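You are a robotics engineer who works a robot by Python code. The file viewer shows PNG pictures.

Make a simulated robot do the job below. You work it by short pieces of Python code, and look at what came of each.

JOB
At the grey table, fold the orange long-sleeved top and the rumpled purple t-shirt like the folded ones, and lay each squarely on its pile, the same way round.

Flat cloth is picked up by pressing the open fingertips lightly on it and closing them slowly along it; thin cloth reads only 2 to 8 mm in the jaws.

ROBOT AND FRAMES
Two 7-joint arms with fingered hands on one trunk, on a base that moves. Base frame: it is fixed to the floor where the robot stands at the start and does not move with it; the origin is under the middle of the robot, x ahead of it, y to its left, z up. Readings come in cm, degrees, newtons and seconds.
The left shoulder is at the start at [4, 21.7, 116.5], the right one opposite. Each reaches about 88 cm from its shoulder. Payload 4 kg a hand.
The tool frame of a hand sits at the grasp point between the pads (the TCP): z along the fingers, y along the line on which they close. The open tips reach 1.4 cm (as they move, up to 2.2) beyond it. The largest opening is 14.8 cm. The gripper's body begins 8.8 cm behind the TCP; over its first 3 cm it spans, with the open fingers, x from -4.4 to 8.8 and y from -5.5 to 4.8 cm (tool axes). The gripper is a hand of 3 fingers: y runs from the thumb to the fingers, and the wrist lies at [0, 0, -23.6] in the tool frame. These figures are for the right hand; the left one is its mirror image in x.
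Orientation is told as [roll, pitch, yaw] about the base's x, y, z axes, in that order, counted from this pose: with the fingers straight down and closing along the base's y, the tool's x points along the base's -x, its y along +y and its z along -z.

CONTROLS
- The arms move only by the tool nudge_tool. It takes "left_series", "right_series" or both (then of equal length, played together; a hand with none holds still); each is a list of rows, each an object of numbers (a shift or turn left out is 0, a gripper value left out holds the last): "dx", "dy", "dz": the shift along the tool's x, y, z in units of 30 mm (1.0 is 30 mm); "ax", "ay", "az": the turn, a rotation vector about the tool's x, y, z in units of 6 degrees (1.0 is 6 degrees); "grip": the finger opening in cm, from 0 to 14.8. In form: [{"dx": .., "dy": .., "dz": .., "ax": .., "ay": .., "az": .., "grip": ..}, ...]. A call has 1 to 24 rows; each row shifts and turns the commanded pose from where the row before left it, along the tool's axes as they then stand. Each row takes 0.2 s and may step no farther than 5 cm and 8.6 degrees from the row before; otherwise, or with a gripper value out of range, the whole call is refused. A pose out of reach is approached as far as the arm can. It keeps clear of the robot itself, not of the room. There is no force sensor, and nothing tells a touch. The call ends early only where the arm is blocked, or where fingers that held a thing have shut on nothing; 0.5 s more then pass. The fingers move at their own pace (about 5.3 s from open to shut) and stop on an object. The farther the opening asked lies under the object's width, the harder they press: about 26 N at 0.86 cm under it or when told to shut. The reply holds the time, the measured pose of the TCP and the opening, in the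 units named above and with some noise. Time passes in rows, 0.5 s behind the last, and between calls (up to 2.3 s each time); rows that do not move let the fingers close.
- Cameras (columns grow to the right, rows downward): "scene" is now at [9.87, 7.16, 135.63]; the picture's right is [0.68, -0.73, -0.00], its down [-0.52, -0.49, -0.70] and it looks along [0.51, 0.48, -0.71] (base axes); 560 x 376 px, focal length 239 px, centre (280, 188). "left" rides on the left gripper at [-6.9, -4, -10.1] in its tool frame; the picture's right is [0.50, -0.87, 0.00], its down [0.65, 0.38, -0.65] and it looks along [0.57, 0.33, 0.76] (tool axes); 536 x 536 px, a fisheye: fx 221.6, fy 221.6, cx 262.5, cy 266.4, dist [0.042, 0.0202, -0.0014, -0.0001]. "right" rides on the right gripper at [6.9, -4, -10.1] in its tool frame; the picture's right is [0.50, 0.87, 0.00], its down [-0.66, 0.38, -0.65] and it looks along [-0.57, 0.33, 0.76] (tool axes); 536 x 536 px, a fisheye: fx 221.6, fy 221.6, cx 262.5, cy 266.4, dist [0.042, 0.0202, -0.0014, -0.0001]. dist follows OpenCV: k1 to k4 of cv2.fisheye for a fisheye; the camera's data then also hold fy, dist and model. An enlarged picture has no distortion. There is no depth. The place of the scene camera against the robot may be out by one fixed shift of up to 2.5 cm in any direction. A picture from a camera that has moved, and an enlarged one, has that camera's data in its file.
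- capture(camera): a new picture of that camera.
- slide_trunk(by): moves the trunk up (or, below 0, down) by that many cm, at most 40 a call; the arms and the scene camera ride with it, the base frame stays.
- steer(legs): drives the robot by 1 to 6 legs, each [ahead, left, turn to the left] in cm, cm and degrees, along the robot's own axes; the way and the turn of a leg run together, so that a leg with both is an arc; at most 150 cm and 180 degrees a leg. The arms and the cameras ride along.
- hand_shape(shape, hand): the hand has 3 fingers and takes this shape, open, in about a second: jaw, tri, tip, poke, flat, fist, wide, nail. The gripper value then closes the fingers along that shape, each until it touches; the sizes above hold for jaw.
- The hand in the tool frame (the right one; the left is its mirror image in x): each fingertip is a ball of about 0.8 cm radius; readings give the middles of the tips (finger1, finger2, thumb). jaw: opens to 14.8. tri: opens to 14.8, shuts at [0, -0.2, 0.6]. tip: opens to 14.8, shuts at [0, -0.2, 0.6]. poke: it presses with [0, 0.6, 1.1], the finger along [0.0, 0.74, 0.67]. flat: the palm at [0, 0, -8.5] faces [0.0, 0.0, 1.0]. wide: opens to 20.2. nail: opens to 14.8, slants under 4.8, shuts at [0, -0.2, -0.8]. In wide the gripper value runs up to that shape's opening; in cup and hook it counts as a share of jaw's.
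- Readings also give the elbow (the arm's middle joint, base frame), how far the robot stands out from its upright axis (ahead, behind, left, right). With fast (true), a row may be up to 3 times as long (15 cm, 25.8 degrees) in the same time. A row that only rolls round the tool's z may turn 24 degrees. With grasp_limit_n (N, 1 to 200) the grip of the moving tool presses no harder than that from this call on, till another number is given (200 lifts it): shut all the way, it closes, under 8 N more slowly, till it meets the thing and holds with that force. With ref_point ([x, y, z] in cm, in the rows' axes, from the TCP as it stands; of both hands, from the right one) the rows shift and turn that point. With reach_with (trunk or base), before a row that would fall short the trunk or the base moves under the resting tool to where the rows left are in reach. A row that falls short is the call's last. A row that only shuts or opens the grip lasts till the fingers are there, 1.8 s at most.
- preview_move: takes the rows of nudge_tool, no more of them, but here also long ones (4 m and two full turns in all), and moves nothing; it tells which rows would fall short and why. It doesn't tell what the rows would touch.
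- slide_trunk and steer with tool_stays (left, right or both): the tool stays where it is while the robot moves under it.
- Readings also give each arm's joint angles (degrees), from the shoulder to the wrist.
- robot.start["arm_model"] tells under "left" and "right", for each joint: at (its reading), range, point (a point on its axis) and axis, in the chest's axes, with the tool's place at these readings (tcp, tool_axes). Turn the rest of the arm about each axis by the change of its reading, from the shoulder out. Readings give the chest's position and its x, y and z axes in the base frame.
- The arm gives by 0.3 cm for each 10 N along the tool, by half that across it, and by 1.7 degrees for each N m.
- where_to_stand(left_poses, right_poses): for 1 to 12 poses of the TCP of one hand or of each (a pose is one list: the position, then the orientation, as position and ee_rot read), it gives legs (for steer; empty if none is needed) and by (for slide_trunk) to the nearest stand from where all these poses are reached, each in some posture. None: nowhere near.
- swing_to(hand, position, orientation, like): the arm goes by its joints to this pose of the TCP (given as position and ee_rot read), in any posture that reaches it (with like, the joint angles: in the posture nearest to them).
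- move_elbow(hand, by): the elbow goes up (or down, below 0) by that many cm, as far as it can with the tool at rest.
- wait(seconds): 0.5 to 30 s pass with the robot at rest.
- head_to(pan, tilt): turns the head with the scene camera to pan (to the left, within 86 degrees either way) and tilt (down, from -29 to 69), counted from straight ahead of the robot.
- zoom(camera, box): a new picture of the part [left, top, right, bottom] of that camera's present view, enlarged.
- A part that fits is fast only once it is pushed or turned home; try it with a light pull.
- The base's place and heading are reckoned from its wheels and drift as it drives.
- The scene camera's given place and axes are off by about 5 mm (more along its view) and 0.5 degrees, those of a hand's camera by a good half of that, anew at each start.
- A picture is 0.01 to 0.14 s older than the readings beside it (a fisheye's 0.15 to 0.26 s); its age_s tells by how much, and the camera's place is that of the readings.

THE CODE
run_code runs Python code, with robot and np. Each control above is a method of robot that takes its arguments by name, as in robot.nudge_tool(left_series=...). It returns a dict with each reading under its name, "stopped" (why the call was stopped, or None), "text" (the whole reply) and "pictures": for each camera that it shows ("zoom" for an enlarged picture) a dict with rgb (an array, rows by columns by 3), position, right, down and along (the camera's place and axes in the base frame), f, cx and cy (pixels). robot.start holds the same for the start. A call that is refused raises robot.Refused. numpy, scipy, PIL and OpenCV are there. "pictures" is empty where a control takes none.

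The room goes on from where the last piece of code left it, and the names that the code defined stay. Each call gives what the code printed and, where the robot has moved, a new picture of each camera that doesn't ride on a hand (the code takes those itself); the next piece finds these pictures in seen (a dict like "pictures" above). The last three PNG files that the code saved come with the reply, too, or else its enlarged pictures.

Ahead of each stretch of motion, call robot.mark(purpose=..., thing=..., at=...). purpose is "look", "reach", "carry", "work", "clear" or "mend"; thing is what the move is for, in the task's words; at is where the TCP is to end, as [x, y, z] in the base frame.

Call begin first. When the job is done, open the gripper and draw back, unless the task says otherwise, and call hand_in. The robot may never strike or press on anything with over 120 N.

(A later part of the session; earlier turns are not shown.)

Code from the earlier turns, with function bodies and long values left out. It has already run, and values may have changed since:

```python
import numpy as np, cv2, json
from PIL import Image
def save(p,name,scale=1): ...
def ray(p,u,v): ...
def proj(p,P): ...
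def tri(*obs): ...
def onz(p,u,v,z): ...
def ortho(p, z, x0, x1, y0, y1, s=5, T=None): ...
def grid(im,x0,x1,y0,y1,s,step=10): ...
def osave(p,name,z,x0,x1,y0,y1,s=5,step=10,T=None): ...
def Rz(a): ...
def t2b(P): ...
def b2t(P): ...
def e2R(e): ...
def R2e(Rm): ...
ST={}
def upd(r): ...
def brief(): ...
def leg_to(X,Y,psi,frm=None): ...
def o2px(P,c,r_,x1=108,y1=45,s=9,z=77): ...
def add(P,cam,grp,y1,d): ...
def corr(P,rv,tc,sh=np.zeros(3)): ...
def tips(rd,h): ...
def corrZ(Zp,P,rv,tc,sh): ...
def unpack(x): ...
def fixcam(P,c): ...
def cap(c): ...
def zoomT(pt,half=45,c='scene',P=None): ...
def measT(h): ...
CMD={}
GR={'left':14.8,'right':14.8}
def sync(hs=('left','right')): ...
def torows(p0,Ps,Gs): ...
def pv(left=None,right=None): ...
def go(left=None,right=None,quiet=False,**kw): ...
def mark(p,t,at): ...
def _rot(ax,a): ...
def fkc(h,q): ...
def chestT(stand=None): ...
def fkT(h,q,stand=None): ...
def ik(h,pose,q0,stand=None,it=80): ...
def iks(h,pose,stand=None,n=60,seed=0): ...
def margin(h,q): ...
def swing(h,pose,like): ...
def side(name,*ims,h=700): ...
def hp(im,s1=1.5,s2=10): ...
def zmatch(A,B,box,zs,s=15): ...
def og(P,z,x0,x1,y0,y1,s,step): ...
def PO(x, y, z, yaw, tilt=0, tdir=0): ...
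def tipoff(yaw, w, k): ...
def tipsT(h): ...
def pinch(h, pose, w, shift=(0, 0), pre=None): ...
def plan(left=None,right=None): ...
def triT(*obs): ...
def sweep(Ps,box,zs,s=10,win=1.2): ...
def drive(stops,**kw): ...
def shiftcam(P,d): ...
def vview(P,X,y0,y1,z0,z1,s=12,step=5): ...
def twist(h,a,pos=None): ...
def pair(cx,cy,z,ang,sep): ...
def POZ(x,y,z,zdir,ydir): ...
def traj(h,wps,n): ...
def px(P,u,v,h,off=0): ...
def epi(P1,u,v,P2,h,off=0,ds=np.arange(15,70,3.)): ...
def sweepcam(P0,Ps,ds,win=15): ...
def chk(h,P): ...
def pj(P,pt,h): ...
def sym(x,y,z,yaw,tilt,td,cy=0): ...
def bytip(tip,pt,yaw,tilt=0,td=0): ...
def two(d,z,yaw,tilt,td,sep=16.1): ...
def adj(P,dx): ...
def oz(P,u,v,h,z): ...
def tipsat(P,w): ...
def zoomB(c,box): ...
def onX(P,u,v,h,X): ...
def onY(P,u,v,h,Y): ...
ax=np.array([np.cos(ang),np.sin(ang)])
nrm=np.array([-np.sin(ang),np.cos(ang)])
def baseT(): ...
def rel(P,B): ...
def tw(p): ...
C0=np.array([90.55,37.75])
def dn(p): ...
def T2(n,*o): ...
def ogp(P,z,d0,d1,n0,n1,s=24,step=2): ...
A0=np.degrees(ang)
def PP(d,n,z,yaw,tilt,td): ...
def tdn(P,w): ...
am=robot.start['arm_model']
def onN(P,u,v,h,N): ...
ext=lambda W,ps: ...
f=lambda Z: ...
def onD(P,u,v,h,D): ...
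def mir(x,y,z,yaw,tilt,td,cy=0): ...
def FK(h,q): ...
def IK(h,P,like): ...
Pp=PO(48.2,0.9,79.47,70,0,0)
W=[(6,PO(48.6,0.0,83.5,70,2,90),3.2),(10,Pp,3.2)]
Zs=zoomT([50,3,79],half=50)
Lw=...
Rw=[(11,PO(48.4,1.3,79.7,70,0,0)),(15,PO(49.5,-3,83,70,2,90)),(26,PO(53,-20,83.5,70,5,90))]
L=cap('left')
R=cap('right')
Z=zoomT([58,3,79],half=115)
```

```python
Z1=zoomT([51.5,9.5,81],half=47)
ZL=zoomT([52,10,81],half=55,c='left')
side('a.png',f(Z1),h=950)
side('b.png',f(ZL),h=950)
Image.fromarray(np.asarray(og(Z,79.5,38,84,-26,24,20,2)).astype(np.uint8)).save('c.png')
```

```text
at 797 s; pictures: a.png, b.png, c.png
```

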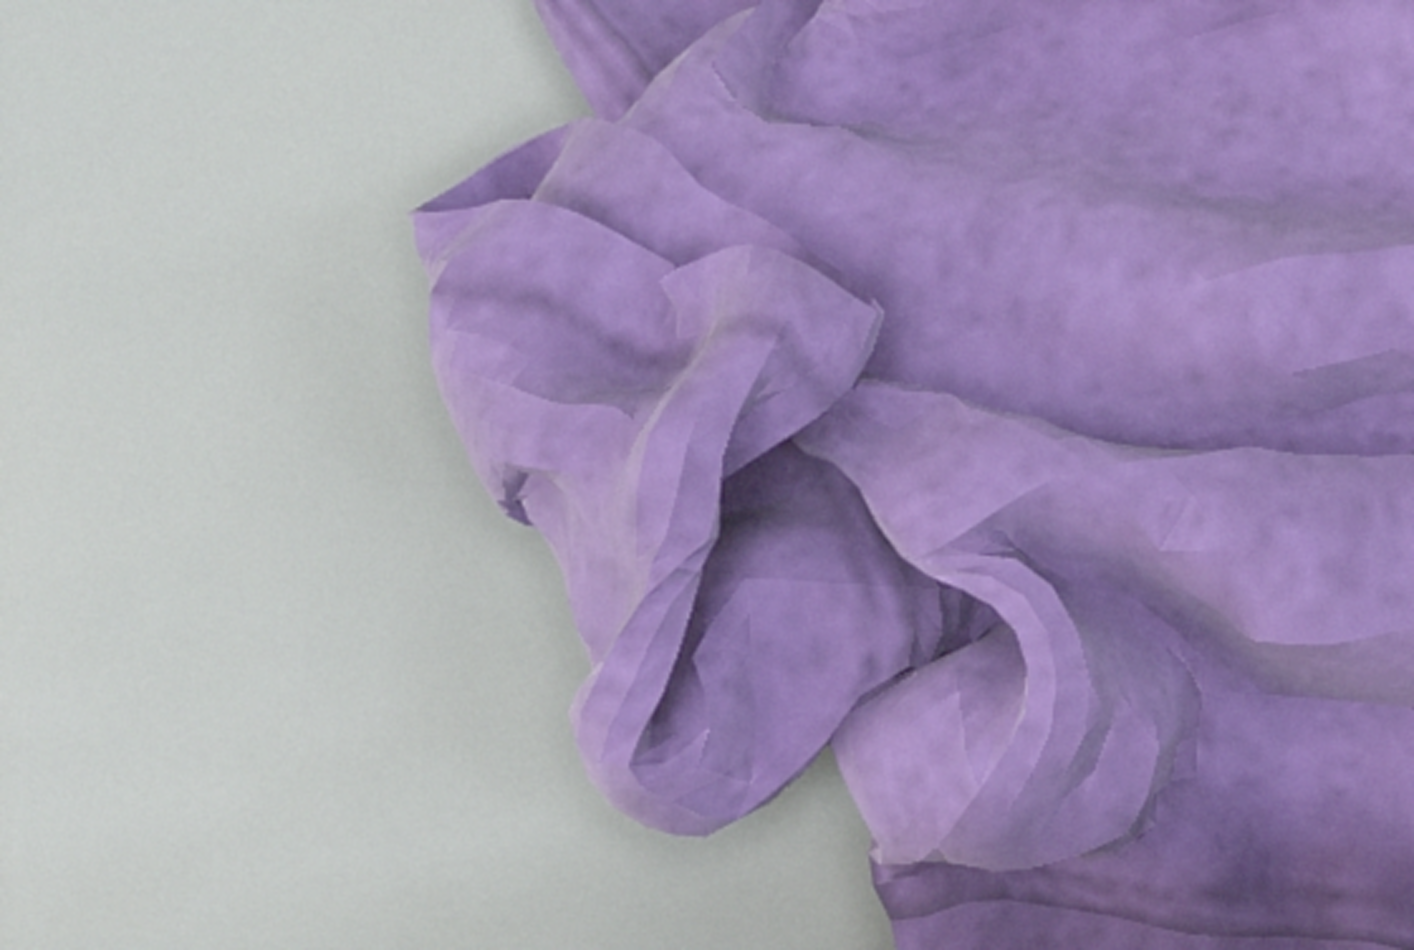

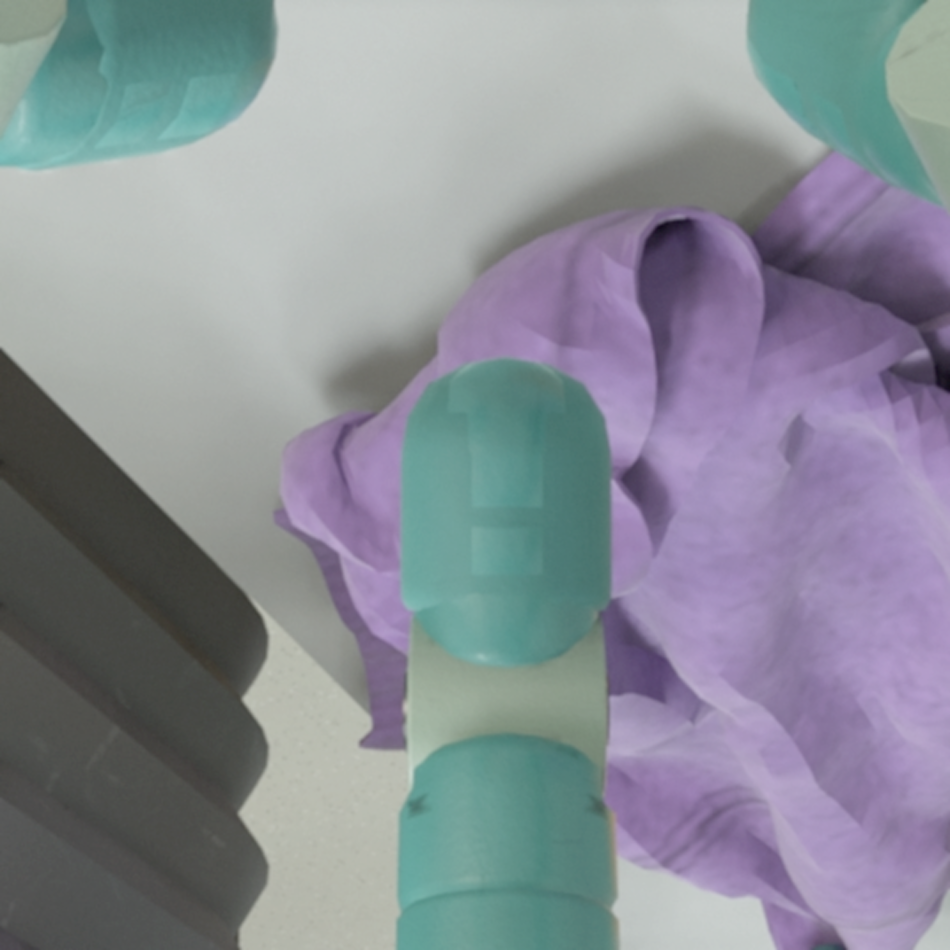

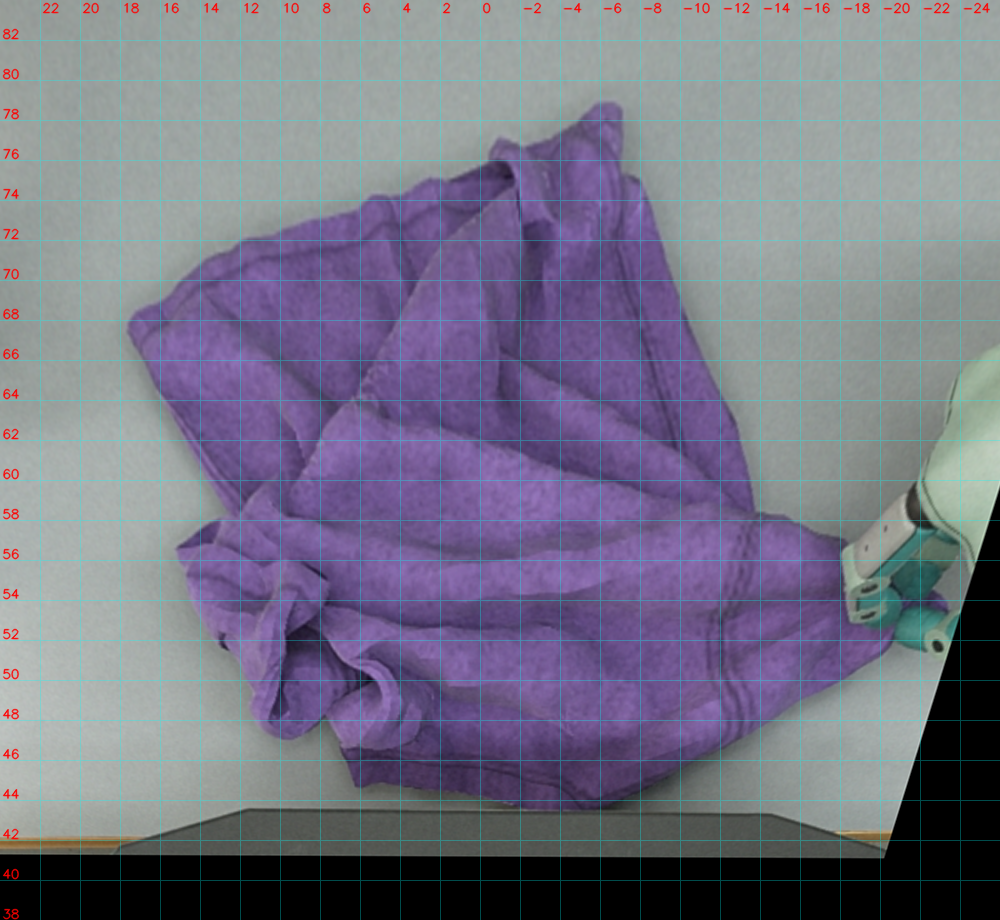

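```python
ZR=zoomT([52,9,81.5],half=35,c='right')
side('a.png',f(ZR),h=950)
for P in (Z1,ZL,ZR): print(b2t(P['position']).round(1))
```

```text
[ 28.7   1.  134.1]
[ 60.7  38.3 100.7]
[ 54.  -28.7  93. ]
at 797 s; pictures: a.png
```

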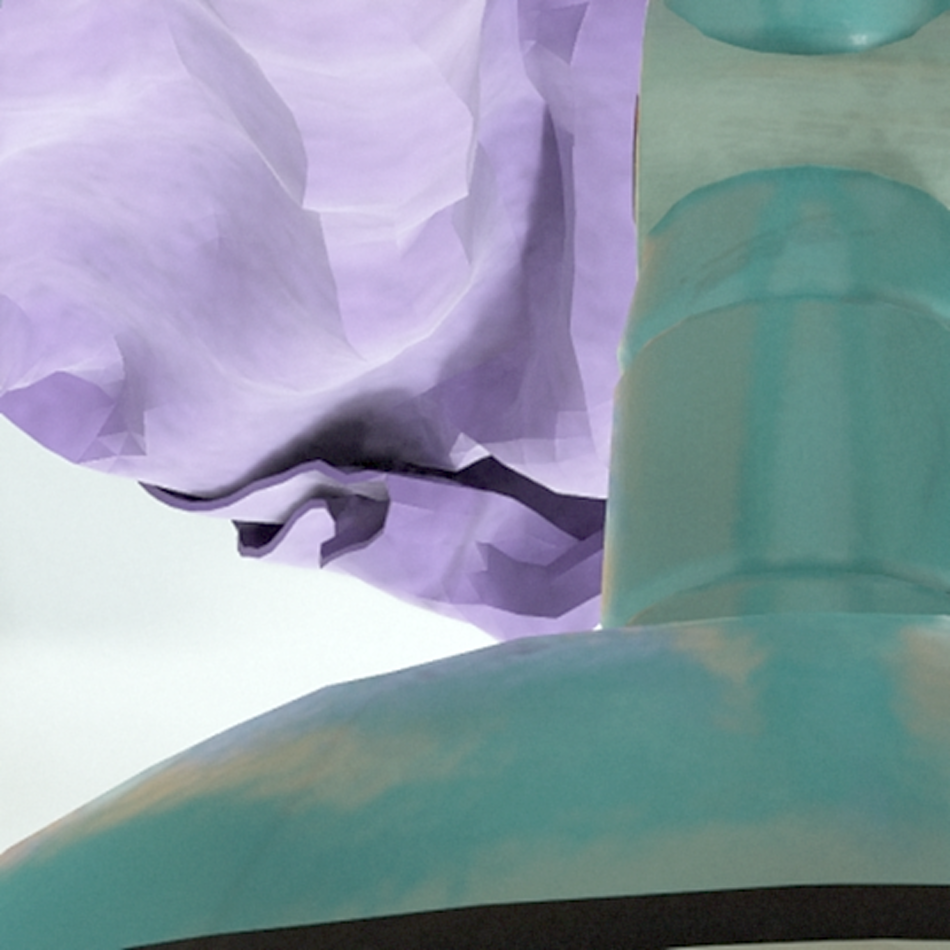

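```python
def epi(Pa,u,v,Pb,h,zs):
    out=[]
    for z in zs:
        p=oz(Pa,u,v,h,z); k=h/np.asarray(Pb['rgb']).shape[0]
        out.append((z,p[:2].tolist(),(np.array(proj(Pb,t2b(p)))*k).round(0).tolist()))
    return out
for nm,(u,v) in dict(A=(880,305),B=(858,375),C=(750,247),D=(665,275),E=(700,570),F=(720,480),G=(630,765),H=(415,210),I=(530,200),J=(760,360),K=(650,450)).items():
    print(nm,'R',epi(Z1,u,v,ZR,950,[81,82,83,84,85]))
    print(nm,'L',[e[2] for e in epi(Z1,u,v,ZL,950,[81,82,83,84,85])])
```

```text
A R [(81, [54.2, 7.3], [360.0, 354.0]), (82, [53.7, 7.2], [386.0, 427.0]), (83, [53.3, 7.1], [407.0, 504.0]), (84, [52.8, 7.0], [435.0, 585.0]), (85, [52.3, 6.8], [466.0, 667.0])]
A L [[624.0, 506.0], [607.0, 557.0], [595.0, 607.0], [578.0, 660.0], [562.0, 716.0]]
B R [(81, [53.1, 7.6], [435.0, 366.0]), (82, [52.6, 7.4], [463.0, 437.0]), (83, [52.2, 7.3], [485.0, 513.0]), (84, [51.7, 7.2], [515.0, 593.0]), (85, [51.3, 7.1], [540.0, 677.0])]
B L [[568.0, 512.0], [552.0, 565.0], [540.0, 615.0], [522.0, 668.0], [509.0, 721.0]]
C R [(81, [55.2, 9.4], [287.0, 398.0]), (82, [54.7, 9.3], [311.0, 470.0]), (83, [54.2, 9.1], [336.0, 543.0]), (84, [53.7, 8.9], [363.0, 619.0]), (85, [53.2, 8.8], [390.0, 701.0])]
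C L [[643.0, 441.0], [626.0, 493.0], [610.0, 549.0], [594.0, 607.0], [576.0, 663.0]]
D R [(81, [54.7, 10.7], [318.0, 428.0]), (82, [54.2, 10.5], [343.0, 497.0]), (83, [53.7, 10.3], [368.0, 568.0]), (84, [53.2, 10.1], [394.0, 643.0]), (85, [52.8, 10.0], [414.0, 723.0])]
D L [[599.0, 412.0], [583.0, 468.0], [566.0, 525.0], [549.0, 584.0], [535.0, 640.0]]
E R [(81, [50.1, 9.6], [623.0, 424.0]), (82, [49.7, 9.5], [647.0, 494.0]), (83, [49.3, 9.3], [672.0, 566.0]), (84, [48.9, 9.1], [699.0, 641.0]), (85, [48.5, 9.0], [726.0, 721.0])]
E L [[395.0, 499.0], [380.0, 549.0], [367.0, 603.0], [353.0, 658.0], [337.0, 712.0]]
F R [(81, [51.5, 9.5], [533.0, 416.0]), (82, [51.1, 9.3], [555.0, 485.0]), (83, [50.6, 9.2], [585.0, 559.0]), (84, [50.2, 9.0], [610.0, 634.0]), (85, [49.8, 8.8], [636.0, 713.0])]
F L [[462.0, 485.0], [450.0, 537.0], [431.0, 590.0], [418.0, 646.0], [405.0, 702.0]]
G R [(81, [47.4, 10.3], [789.0, 450.0]), (82, [47.1, 10.1], [810.0, 517.0]), (83, [46.7, 9.9], [839.0, 587.0]), (84, [46.4, 9.8], [861.0, 662.0]), (85, [46.0, 9.6], [892.0, 739.0])]
G L [[256.0, 514.0], [246.0, 566.0], [232.0, 620.0], [219.0, 671.0], [204.0, 728.0]]
H R [(81, [55.8, 14.7], [245.0, 503.0]), (82, [55.3, 14.5], [266.0, 568.0]), (83, [54.8, 14.2], [288.0, 635.0]), (84, [54.3, 14.0], [311.0, 705.0]), (85, [53.8, 13.7], [335.0, 778.0])]
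H L [[594.0, 273.0], [576.0, 333.0], [559.0, 398.0], [540.0, 461.0], [522.0, 529.0]]
I R [(81, [56.0, 13.0], [233.0, 470.0]), (82, [55.5, 12.7], [254.0, 535.0]), (83, [54.9, 12.5], [283.0, 605.0]), (84, [54.4, 12.3], [307.0, 677.0]), (85, [53.9, 12.1], [331.0, 753.0])]
I L [[632.0, 326.0], [617.0, 387.0], [594.0, 448.0], [576.0, 510.0], [557.0, 572.0]]
J R [(81, [53.3, 9.1], [415.0, 400.0]), (82, [52.9, 8.9], [436.0, 469.0]), (83, [52.4, 8.8], [463.0, 544.0]), (84, [51.9, 8.6], [493.0, 620.0]), (85, [51.5, 8.5], [515.0, 702.0])]
J L [[555.0, 473.0], [544.0, 526.0], [525.0, 578.0], [508.0, 635.0], [494.0, 689.0]]
K R [(81, [51.9, 10.6], [500.0, 438.0]), (82, [51.5, 10.4], [522.0, 506.0]), (83, [51.1, 10.2], [544.0, 576.0]), (84, [50.6, 10.0], [574.0, 651.0]), (85, [50.2, 9.9], [598.0, 730.0])]
K L [[462.0, 451.0], [450.0, 505.0], [437.0, 560.0], [418.0, 618.0], [403.0, 673.0]]
at 797 s; pictures: none, as the robot has not moved
```

```python
Ph=PO(50.9,10.0,87.6,110,4,-90)
W=[(6,PO(53.5,17,90,106,8,-90),3.2),(11,Ph,3.2)]
r=pv(W,None)
if 'every row' in r['text']:
    mark('mend','purple t-shirt left sleeve',[50.8,9.6,83.3])
    go(W,None)
    L=cap('left'); ZL2=zoomT([51,9.6,83.5],half=85,c='left')
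    Z2=zoomT([51.5,9.5,83],half=47); ZR=zoomT([52,9,83.5],half=35,c='right')
    side('a.png',f(ZL2),h=950); side('b.png',f(Z2),f(ZR),h=700)
```

```text
left max step 2.9 max turn 1.6
every row is in reach
left fingertips at the last pose, as now bent (base frame): [[39.5, 31.0, 86.9], [42.8, 27.5, 87.2], [44.2, 32.2, 87.0]]
left T [50.9  10.08 87.64] [  1.4   3.6 109.7] w 3.22 q [75.2, 34.2, -76.5, 134.1, -137.9, 121.6, 76.0] elb [ 51.  39. 106.]
right T [ 52.92 -20.    83.42] [ 1.9 -4.8 69.9] w 0.0 q [87.2, 50.7, -100.2, 131.1, -126.0, 91.7, 73.4] elb [ 45. -49. 112.]
t 800.4 base T [16.2 -0.8] -0.4 chest z 113.21 stopped None
left err [ 0.    0.08  0.04  0.03 -0.16 -0.34] tips [[-2.08, 1.21, 0.63], [2.0, 1.19, 0.57], [-0.05, -2.33, 0.64]]
at 800 s; pictures: scene, a.png, b.png
```

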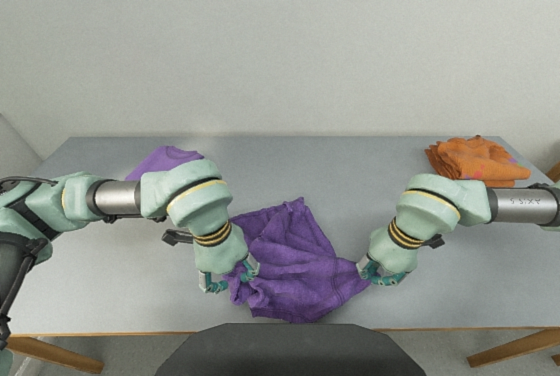

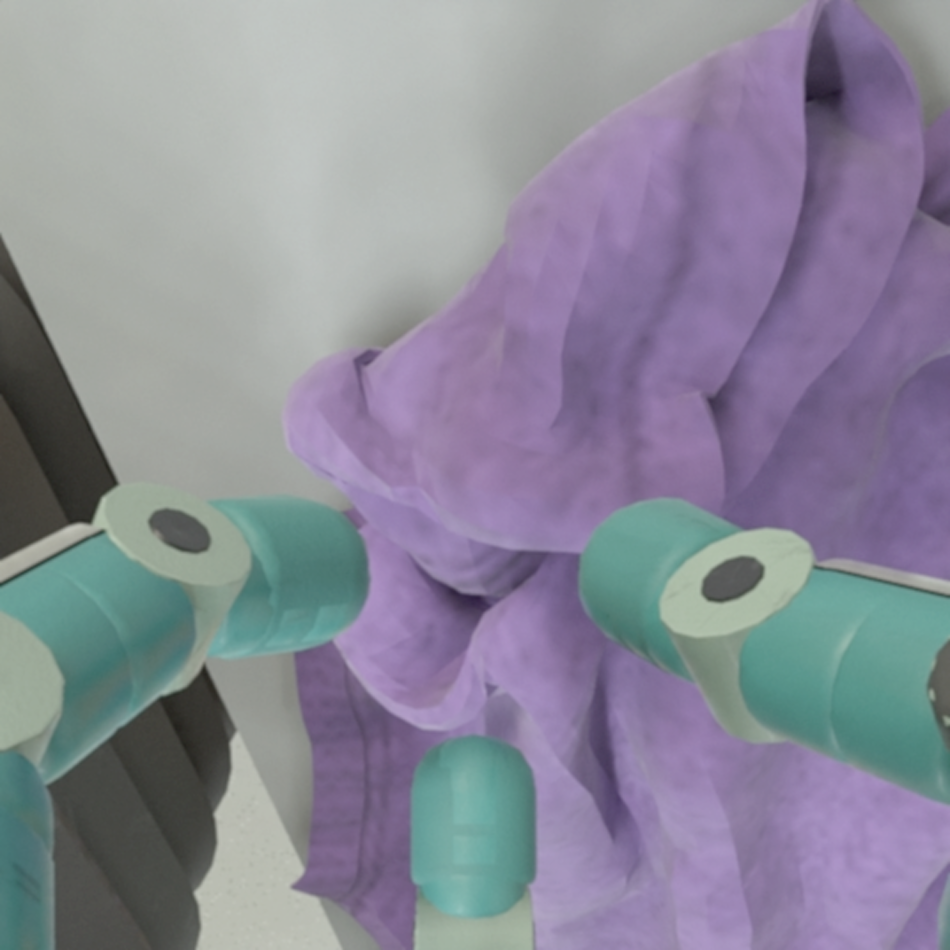

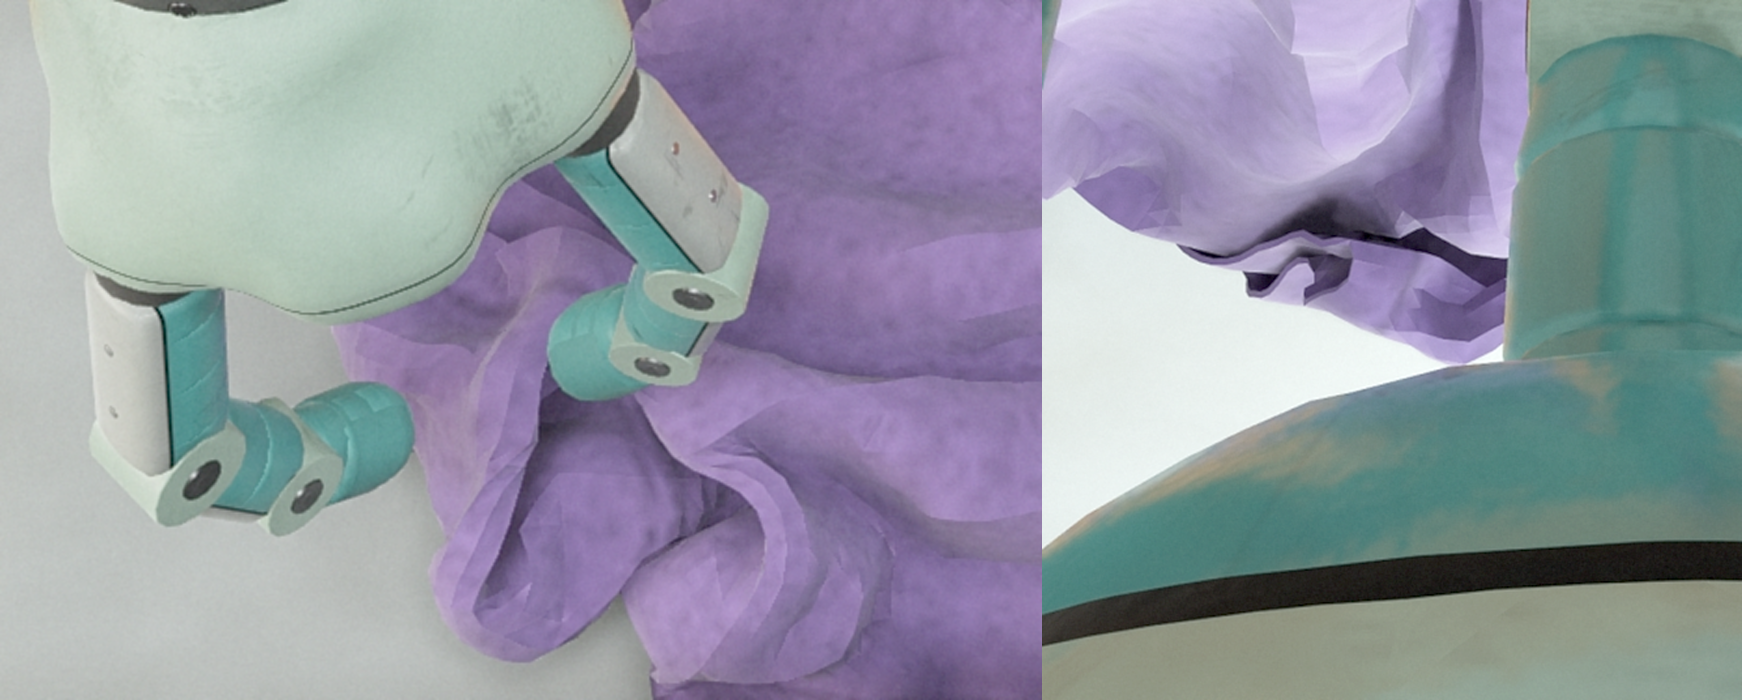

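```python
for nm,(u,v) in dict(A=(880,305),B=(858,375),D=(665,275),E=(700,570),F=(720,480),F2=(745,400),G=(630,765),J=(760,360),K=(650,450),BR=(795,440),BR2=(930,555),BR3=(900,420)).items():
    print(nm,epi(Z1,u,v,ZL2,950,[81,82,83,84,85]))
zz,sc=sweep([Z1,ZL2],(45,58,4,16),np.arange(78.5,85.6,0.25),s=12,win=1.0)
np.set_printoptions(linewidth=200)
print(np.where(sc>0.55,zz,0)[6::12,6::12].round(1))
```

```text
A [(81, [54.2, 7.3], [667.0, 523.0]), (82, [53.7, 7.2], [647.0, 564.0]), (83, [53.3, 7.1], [632.0, 607.0]), (84, [52.8, 7.0], [610.0, 654.0]), (85, [52.3, 6.8], [586.0, 709.0])]
B [(81, [53.1, 7.6], [605.0, 519.0]), (82, [52.6, 7.4], [583.0, 565.0]), (83, [52.2, 7.3], [566.0, 608.0]), (84, [51.7, 7.2], [542.0, 655.0]), (85, [51.3, 7.1], [521.0, 704.0])]
D [(81, [54.7, 10.7], [690.0, 338.0]), (82, [54.2, 10.5], [668.0, 384.0]), (83, [53.7, 10.3], [645.0, 434.0]), (84, [53.2, 10.1], [620.0, 487.0]), (85, [52.8, 10.0], [601.0, 536.0])]
E [(81, [50.1, 9.6], [419.0, 448.0]), (82, [49.7, 9.5], [395.0, 488.0]), (83, [49.3, 9.3], [372.0, 537.0]), (84, [48.9, 9.1], [346.0, 588.0]), (85, [48.5, 9.0], [318.0, 638.0])]
F [(81, [51.5, 9.5], [501.0, 440.0]), (82, [51.1, 9.3], [481.0, 485.0]), (83, [50.6, 9.2], [453.0, 529.0]), (84, [50.2, 9.0], [430.0, 580.0]), (85, [49.8, 8.8], [406.0, 635.0])]
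F2 [(81, [52.7, 9.2], [573.0, 444.0]), (82, [52.3, 9.1], [555.0, 484.0]), (83, [51.8, 8.9], [530.0, 533.0]), (84, [51.4, 8.8], [509.0, 579.0]), (85, [50.9, 8.6], [481.0, 635.0])]
G [(81, [47.4, 10.3], [254.0, 438.0]), (82, [47.1, 10.1], [232.0, 483.0]), (83, [46.7, 9.9], [203.0, 531.0]), (84, [46.4, 9.8], [176.0, 576.0]), (85, [46.0, 9.6], [143.0, 631.0])]
J [(81, [53.3, 9.1], [609.0, 443.0]), (82, [52.9, 8.9], [593.0, 488.0]), (83, [52.4, 8.8], [568.0, 532.0]), (84, [51.9, 8.6], [543.0, 584.0]), (85, [51.5, 8.5], [522.0, 634.0])]
K [(81, [51.9, 10.6], [515.0, 375.0]), (82, [51.5, 10.4], [495.0, 420.0]), (83, [51.1, 10.2], [473.0, 469.0]), (84, [50.6, 10.0], [444.0, 522.0]), (85, [50.2, 9.9], [417.0, 571.0])]
BR [(81, [52.1, 8.4], [544.0, 490.0]), (82, [51.6, 8.3], [520.0, 531.0]), (83, [51.2, 8.1], [501.0, 579.0]), (84, [50.8, 8.0], [479.0, 625.0]), (85, [50.3, 7.9], [450.0, 675.0])]
BR2 [(81, [50.4, 6.3], [469.0, 599.0]), (82, [49.9, 6.2], [445.0, 640.0]), (83, [49.5, 6.1], [424.0, 683.0]), (84, [49.1, 6.0], [402.0, 728.0]), (85, [48.7, 5.9], [379.0, 776.0])]
BR3 [(81, [52.4, 6.9], [570.0, 557.0]), (82, [51.9, 6.8], [548.0, 598.0]), (83, [51.5, 6.6], [531.0, 645.0]), (84, [51.1, 6.5], [511.0, 691.0]), (85, [50.6, 6.4], [485.0, 741.0])]
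[[ 0.  85.5 85.5 85.5 84.8 84.5 84.   0.   0.   0.  79.2  0. ]
 [ 0.   0.  85.5 85.5 85.   0.   0.   0.  84.8  0.   0.  85.2]
 [ 0.   0.  85.5 85.5  0.   0.   0.   0.   0.   0.   0.  85.2]
 [ 0.   0.   0.   0.   0.   0.   0.   0.   0.   0.   0.   0. ]
 [85.  80.2  0.   0.   0.  81.8  0.   0.   0.   0.   0.  84.2]
 [84.   0.   0.   0.   0.   0.   0.   0.  85.5  0.   0.  81.2]
 [83.2  0.   0.   0.   0.   0.   0.   0.   0.  82.8 82.  81.5]
 [82.8 83.5 79.2 78.8  0.  83.8  0.  83.8 83.2  0.  85.2 84.8]
 [83.2 83.5 82.8 79.5  0.   0.   0.   0.   0.   0.   0.  85.5]
 [82.2  0.  84.2 80.8 84.   0.   0.   0.   0.   0.   0.   0. ]
 [80.5 84.8 84.8 82.2 82.5  0.   0.   0.   0.   0.  83.8  0. ]
 [80.2  0.  82.5 82.5 82.8  0.   0.   0.   0.  82.8 84.8  0. ]
 [79.  82.  82.2 82.2  0.  85.  84.2  0.  79.5 82.5 82.8  0. ]]
at 800 s; pictures: none, as the robot has not moved
```

```python
Pp=PO(49.8,9.6,82.9,115,0,0)
W=[(4,Pp,3.2),(5,Pp,0),(11,PO(49.8,9.9,82.9,115,0,0),0),(13,PO(49.8,9.9,82.9,115,0,0),0),(19,PO(52,15,86.5,112,4,-90),0)]
r=pv(W,None)
if 'every row' in r['text']:
    go(W,None); GR['left']=0
    L=cap('left'); Z2=zoomT([52,9,83],half=60)
    side('a.png',f(Z2),f(L),h=750)
```

```text
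left max step 1.7 max turn 2.2
every row is in reach
left fingertips at the last pose, as now bent (base frame): [[38.7, 35.8, 85.9], [41.7, 33.0, 86.1], [42.7, 37.0, 85.9]]
left T [52.   15.14 86.57] [  1.5   3.3 112. ] w 0.0 q [74.0, 43.5, -76.7, 133.9, -136.7, 118.0, 71.1] elb [ 48.  44. 106.]
right T [ 52.93 -19.99  83.42] [ 1.9 -4.8 69.9] w 0.0 q [87.2, 50.7, -100.2, 131.1, -126.0, 91.7, 73.4] elb [ 45. -49. 112.]
t 806.8 base T [16.2 -0.8] -0.4 chest z 113.21 stopped None
left err [ 0.    0.14  0.07 -0.   -0.41 -0.05] tips [[-0.29, 0.12, 0.58], [0.55, 0.59, 0.79], [-0.01, -0.82, 0.66]]
at 807 s; pictures: scene, a.png
```

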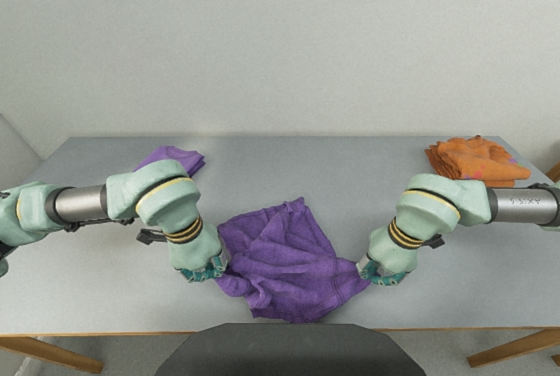

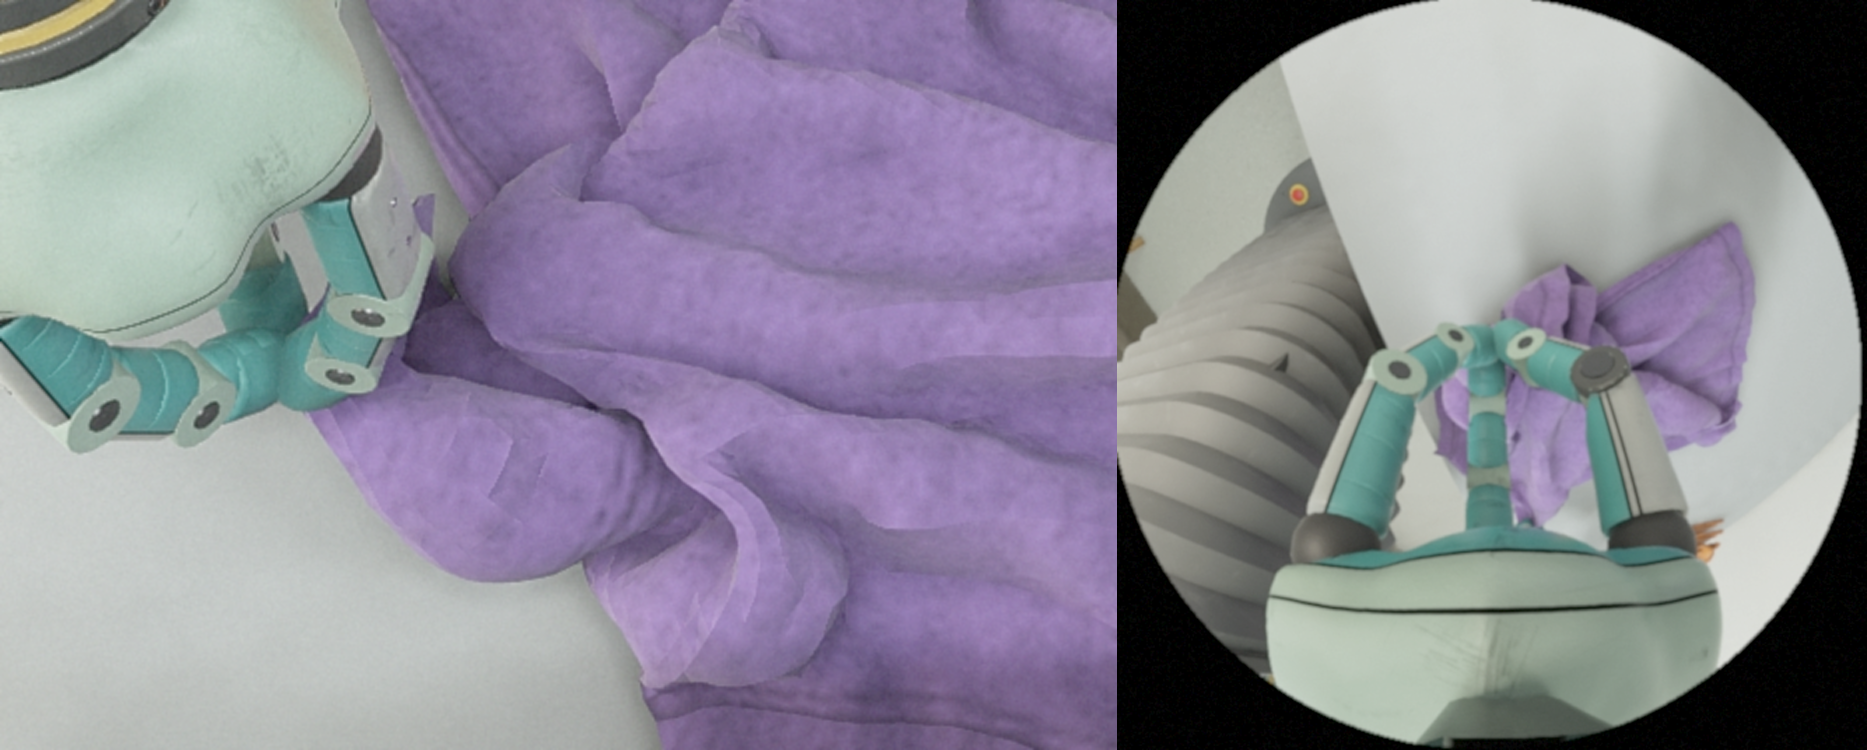

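```python
ZL=zoomT([52,15.1,86],half=60,c='left'); ZR=zoomT([52,15,85],half=30,c='right'); Z3=zoomT([52,15,85.5],half=28)
side('a.png',f(ZL),f(ZR),h=800); side('b.png',f(Z3),h=700)
```

```text
at 807 s; pictures: a.png, b.png
```

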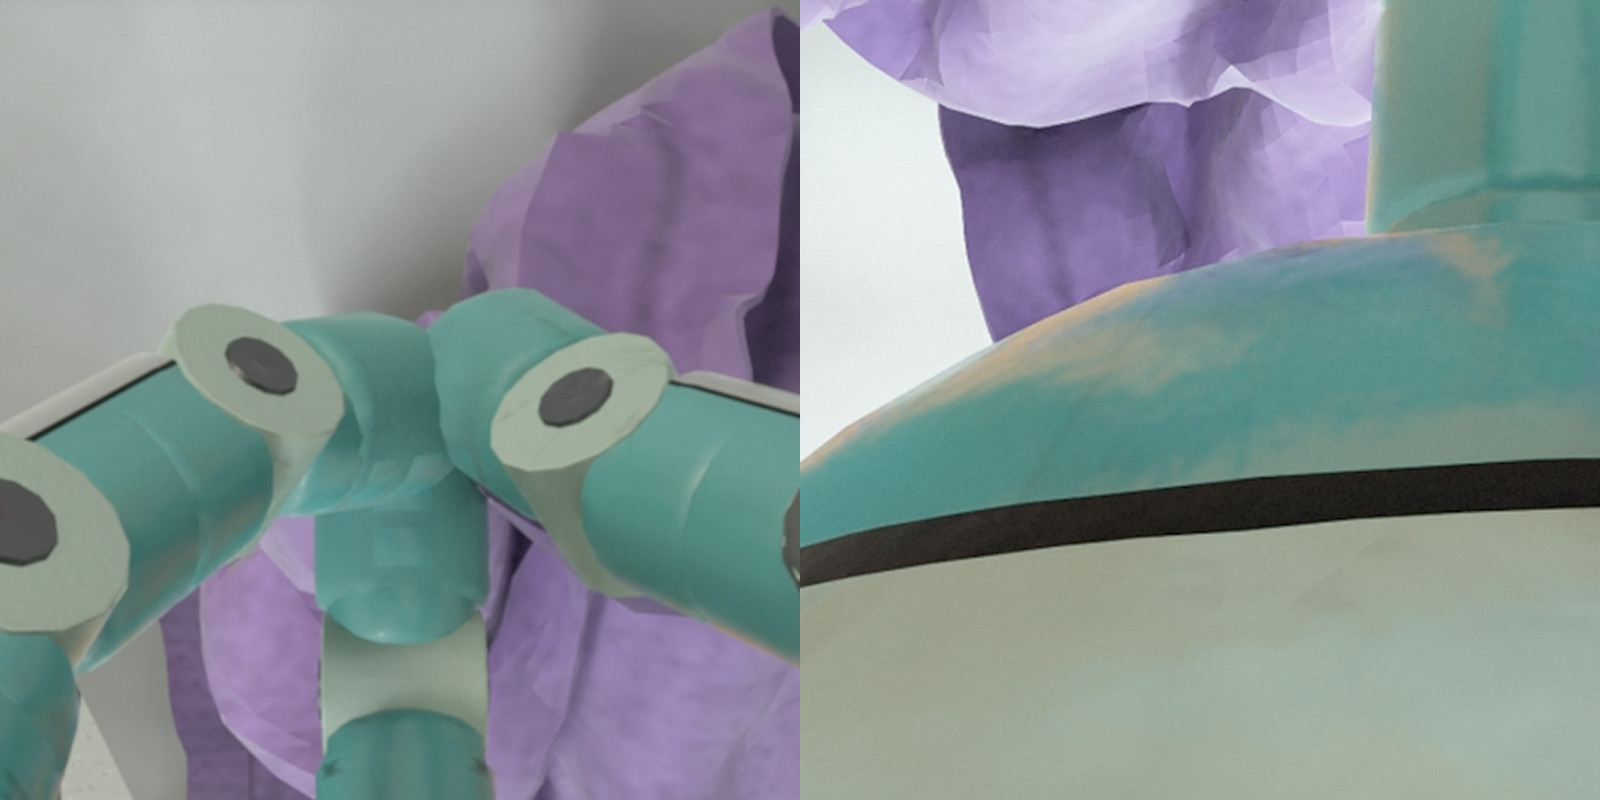

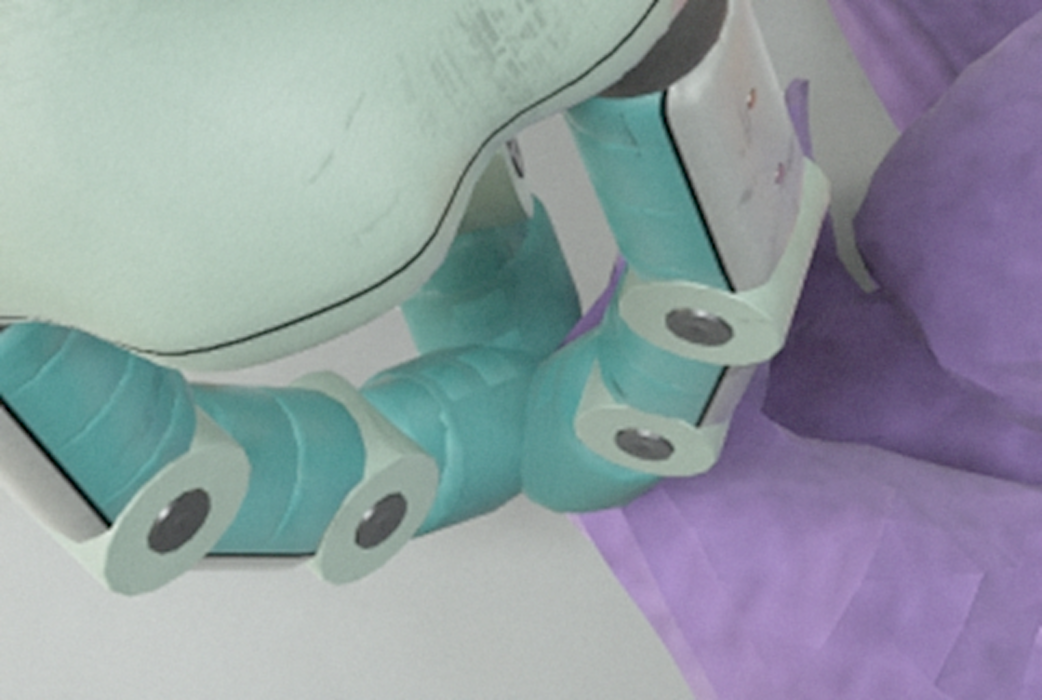

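```python
S=cap('scene')
for k in ST:
    if 'stand' in k or 'out' in k: print(k,ST[k])
print([k for k in ST])
for nm,(u,v,z) in dict(farleft=(70,137,78.2),leftedge=(0,213,78.2),front=(0,333,78.2),legfoot=(100,368,0),legfoot2=(72,375,0),wallfoot=(20,150,0),rlegfoot=(445,358,0)).items(): print(nm,oz(S,u,v,376,z))
print(C0,ax,nrm,A0)
Zl=zoomB('scene',[0,230,218,376]); side('a.png',f(Zl),h=700)
```

```text
stands out [43.0, 28.0, 52.0, 55.0]
left joints allow a turn about the tool's z of [270.0, -120.0]
right joints allow a turn about the tool's z of [130.0, -260.0]
right hand out of reach, approached as far as the arm can row 1
['stopped', 'time_s', 'left_position', 'left_ee_rot', 'left_width', 'left_shape', 'left_fingertips', 'left_joint angles', 'left_elbow', 'right_position', 'right_ee_rot', 'right_width', 'right_shape', 'right_fingertips', 'right_joint angles', 'right_elbow', 'trunk travel left (down, up)', 'robot x, y, heading', 'stands out', 'chest position', 'chest axes', 'head pan, tilt', "left joints allow a turn about the tool's z of", "right joints allow a turn about the tool's z of", 'stopped in row 3 (right hand)', 'stopped in row 5 (right hand)', 'stopped in row 18 (right hand)', 'right hand out of reach, approached as far as the arm can']
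farleft [113.1  86.2  78.2]
leftedge [73.4 82.6 78.2]
front [42.3 57.5 78.2]
legfoot [47.2 80.8  0. ]
legfoot2 [44.7 91.8  0. ]
wallfoot [209.8 238.1   0. ]
rlegfoot [ 50.1 -76.8   0. ]
[90.55 37.75] [ 0.94832366 -0.31730466] [0.31730466 0.94832366] -18.5
at 807 s; pictures: a.png
```

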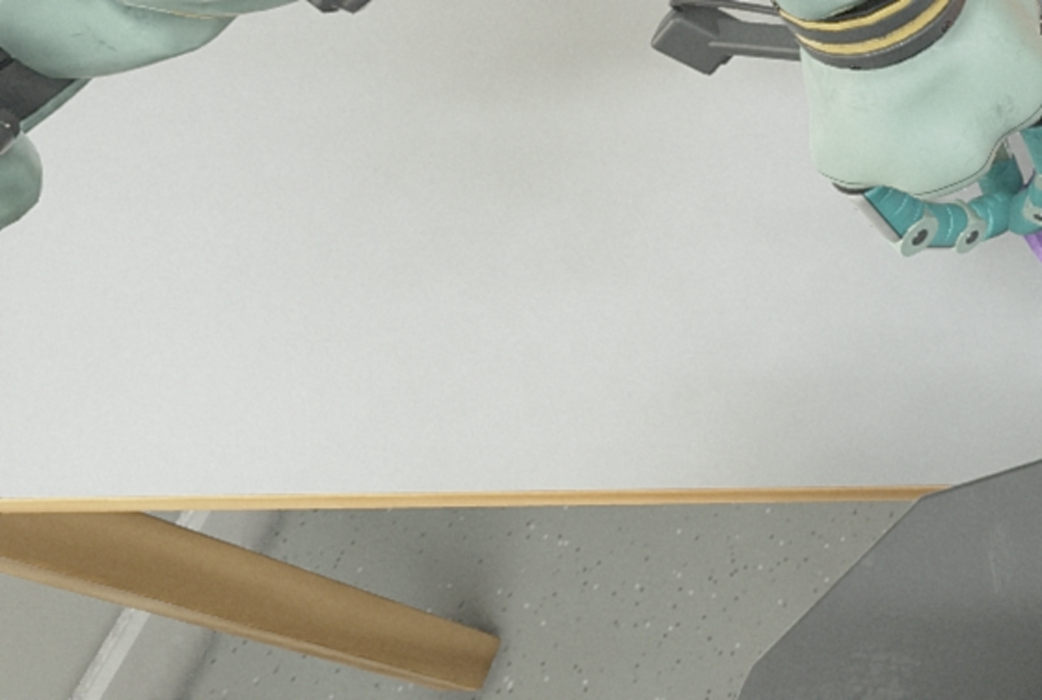

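```python
print(ST['trunk travel left (down, up)'])
wp=[(6,(55,20.5,90,112,8,-60)),(14,(62,21.5,108,110,35,-30)),(23,(72,22,125,105,65,-15))]
Lw=[(k,sym(*p,cy=-0.8)[0]) for k,p in wp]; Rw=[(k,sym(*p,cy=-0.8)[1]) for k,p in wp]
r=pv(Lw,Rw)
for h,W in(('left',Lw),('right',Rw)):
    q=np.array(ST[h+'_joint angles'])
    for k,P in W:
        q=IK(h,P,q); print(h,q.round(0),FK(h,q)[2][3].round(0))
print(am['left']['range'],am['right']['range'])
```

```text
[-30.4, 20.1]
left max step 2.9 max turn 5.0
right max step 2.9 max turn 5.0
every row is in reach
left fingertips at the last pose, as now bent (base frame): [[57.1, 49.3, 124.6], [57.6, 48.5, 124.5], [57.7, 49.6, 125.4]]
right fingertips at the last pose, as now bent (base frame): [[75.5, 9.1, 123.7], [74.9, 10.2, 124.5], [76.0, 9.3, 125.2]]
left [  76.   53.  -72.  131. -132.  113.   61.] [ 44.  48. 108.]
left [  89.   59.  -56.  130. -127.  108.   56.] [ 42.  51. 115.]
left [ 100.   53.  -56.  120. -145.   99.   50.] [ 44.  49. 119.]
right [  95.   54.  -96.  131. -120.   95.   70.] [ 44. -50. 115.]
right [ 109.   62.  -82.  129. -117.   91.   63.] [ 39. -53. 120.]
right [ 117.   56.  -79.  119. -135.   83.   61.] [ 40. -51. 124.]
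[[-66.0, 170.0], [-23.0, 147.0], [-147.0, 147.0], [2.0, 144.0], [-164.0, 164.0], [-164.0, 164.0], [-172.0, 172.0]] [[-66.0, 170.0], [-23.0, 147.0], [-147.0, 147.0], [2.0, 144.0], [-164.0, 164.0], [-164.0, 164.0], [-172.0, 172.0]]
at 807 s; pictures: scene
```

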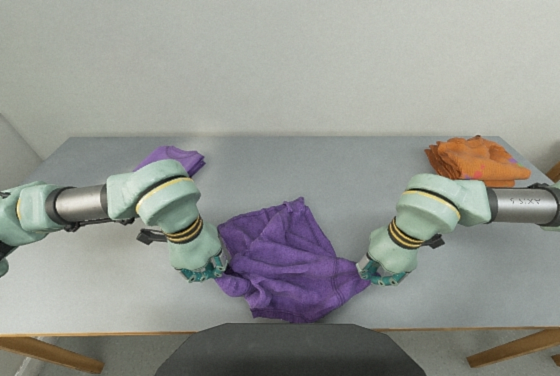

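```python
mark('carry','purple t-shirt',Rw[-1][1])
go(Lw,Rw)
S=cap('scene'); L=cap('left'); R=cap('right')
side('a.png',f(S),h=900); side('b.png',f(L),f(R),h=750)
```

```text
left T [ 72.13  21.05 125.03] [-61.7  26.9  88.6] w 0.0 q [100.1, 52.5, -55.6, 120.2, -145.6, 100.1, 49.3] elb [ 44.  48. 119.]
right T [ 72.07 -22.9  124.85] [-61.6 -27.2  91.1] w 0.0 q [115.9, 57.1, -77.9, 119.7, -135.0, 83.0, 60.4] elb [ 40. -51. 124.]
t 812.5 base T [16.2 -0.8] -0.4 chest z 113.28 stopped None
left err [ 0.13 -0.15  0.03 -0.   -0.05 -0.11] tips [[-0.29, 0.12, 0.58], [0.5, 0.51, 0.93], [-0.01, -0.82, 0.66]]
right err [ 0.07 -0.1  -0.15  0.1  -0.25 -0.19] tips [[0.73, 0.52, 0.76], [-0.81, 0.51, 0.69], [-0.07, -0.73, 0.7]]
at 813 s; pictures: scene, a.png, b.png
```

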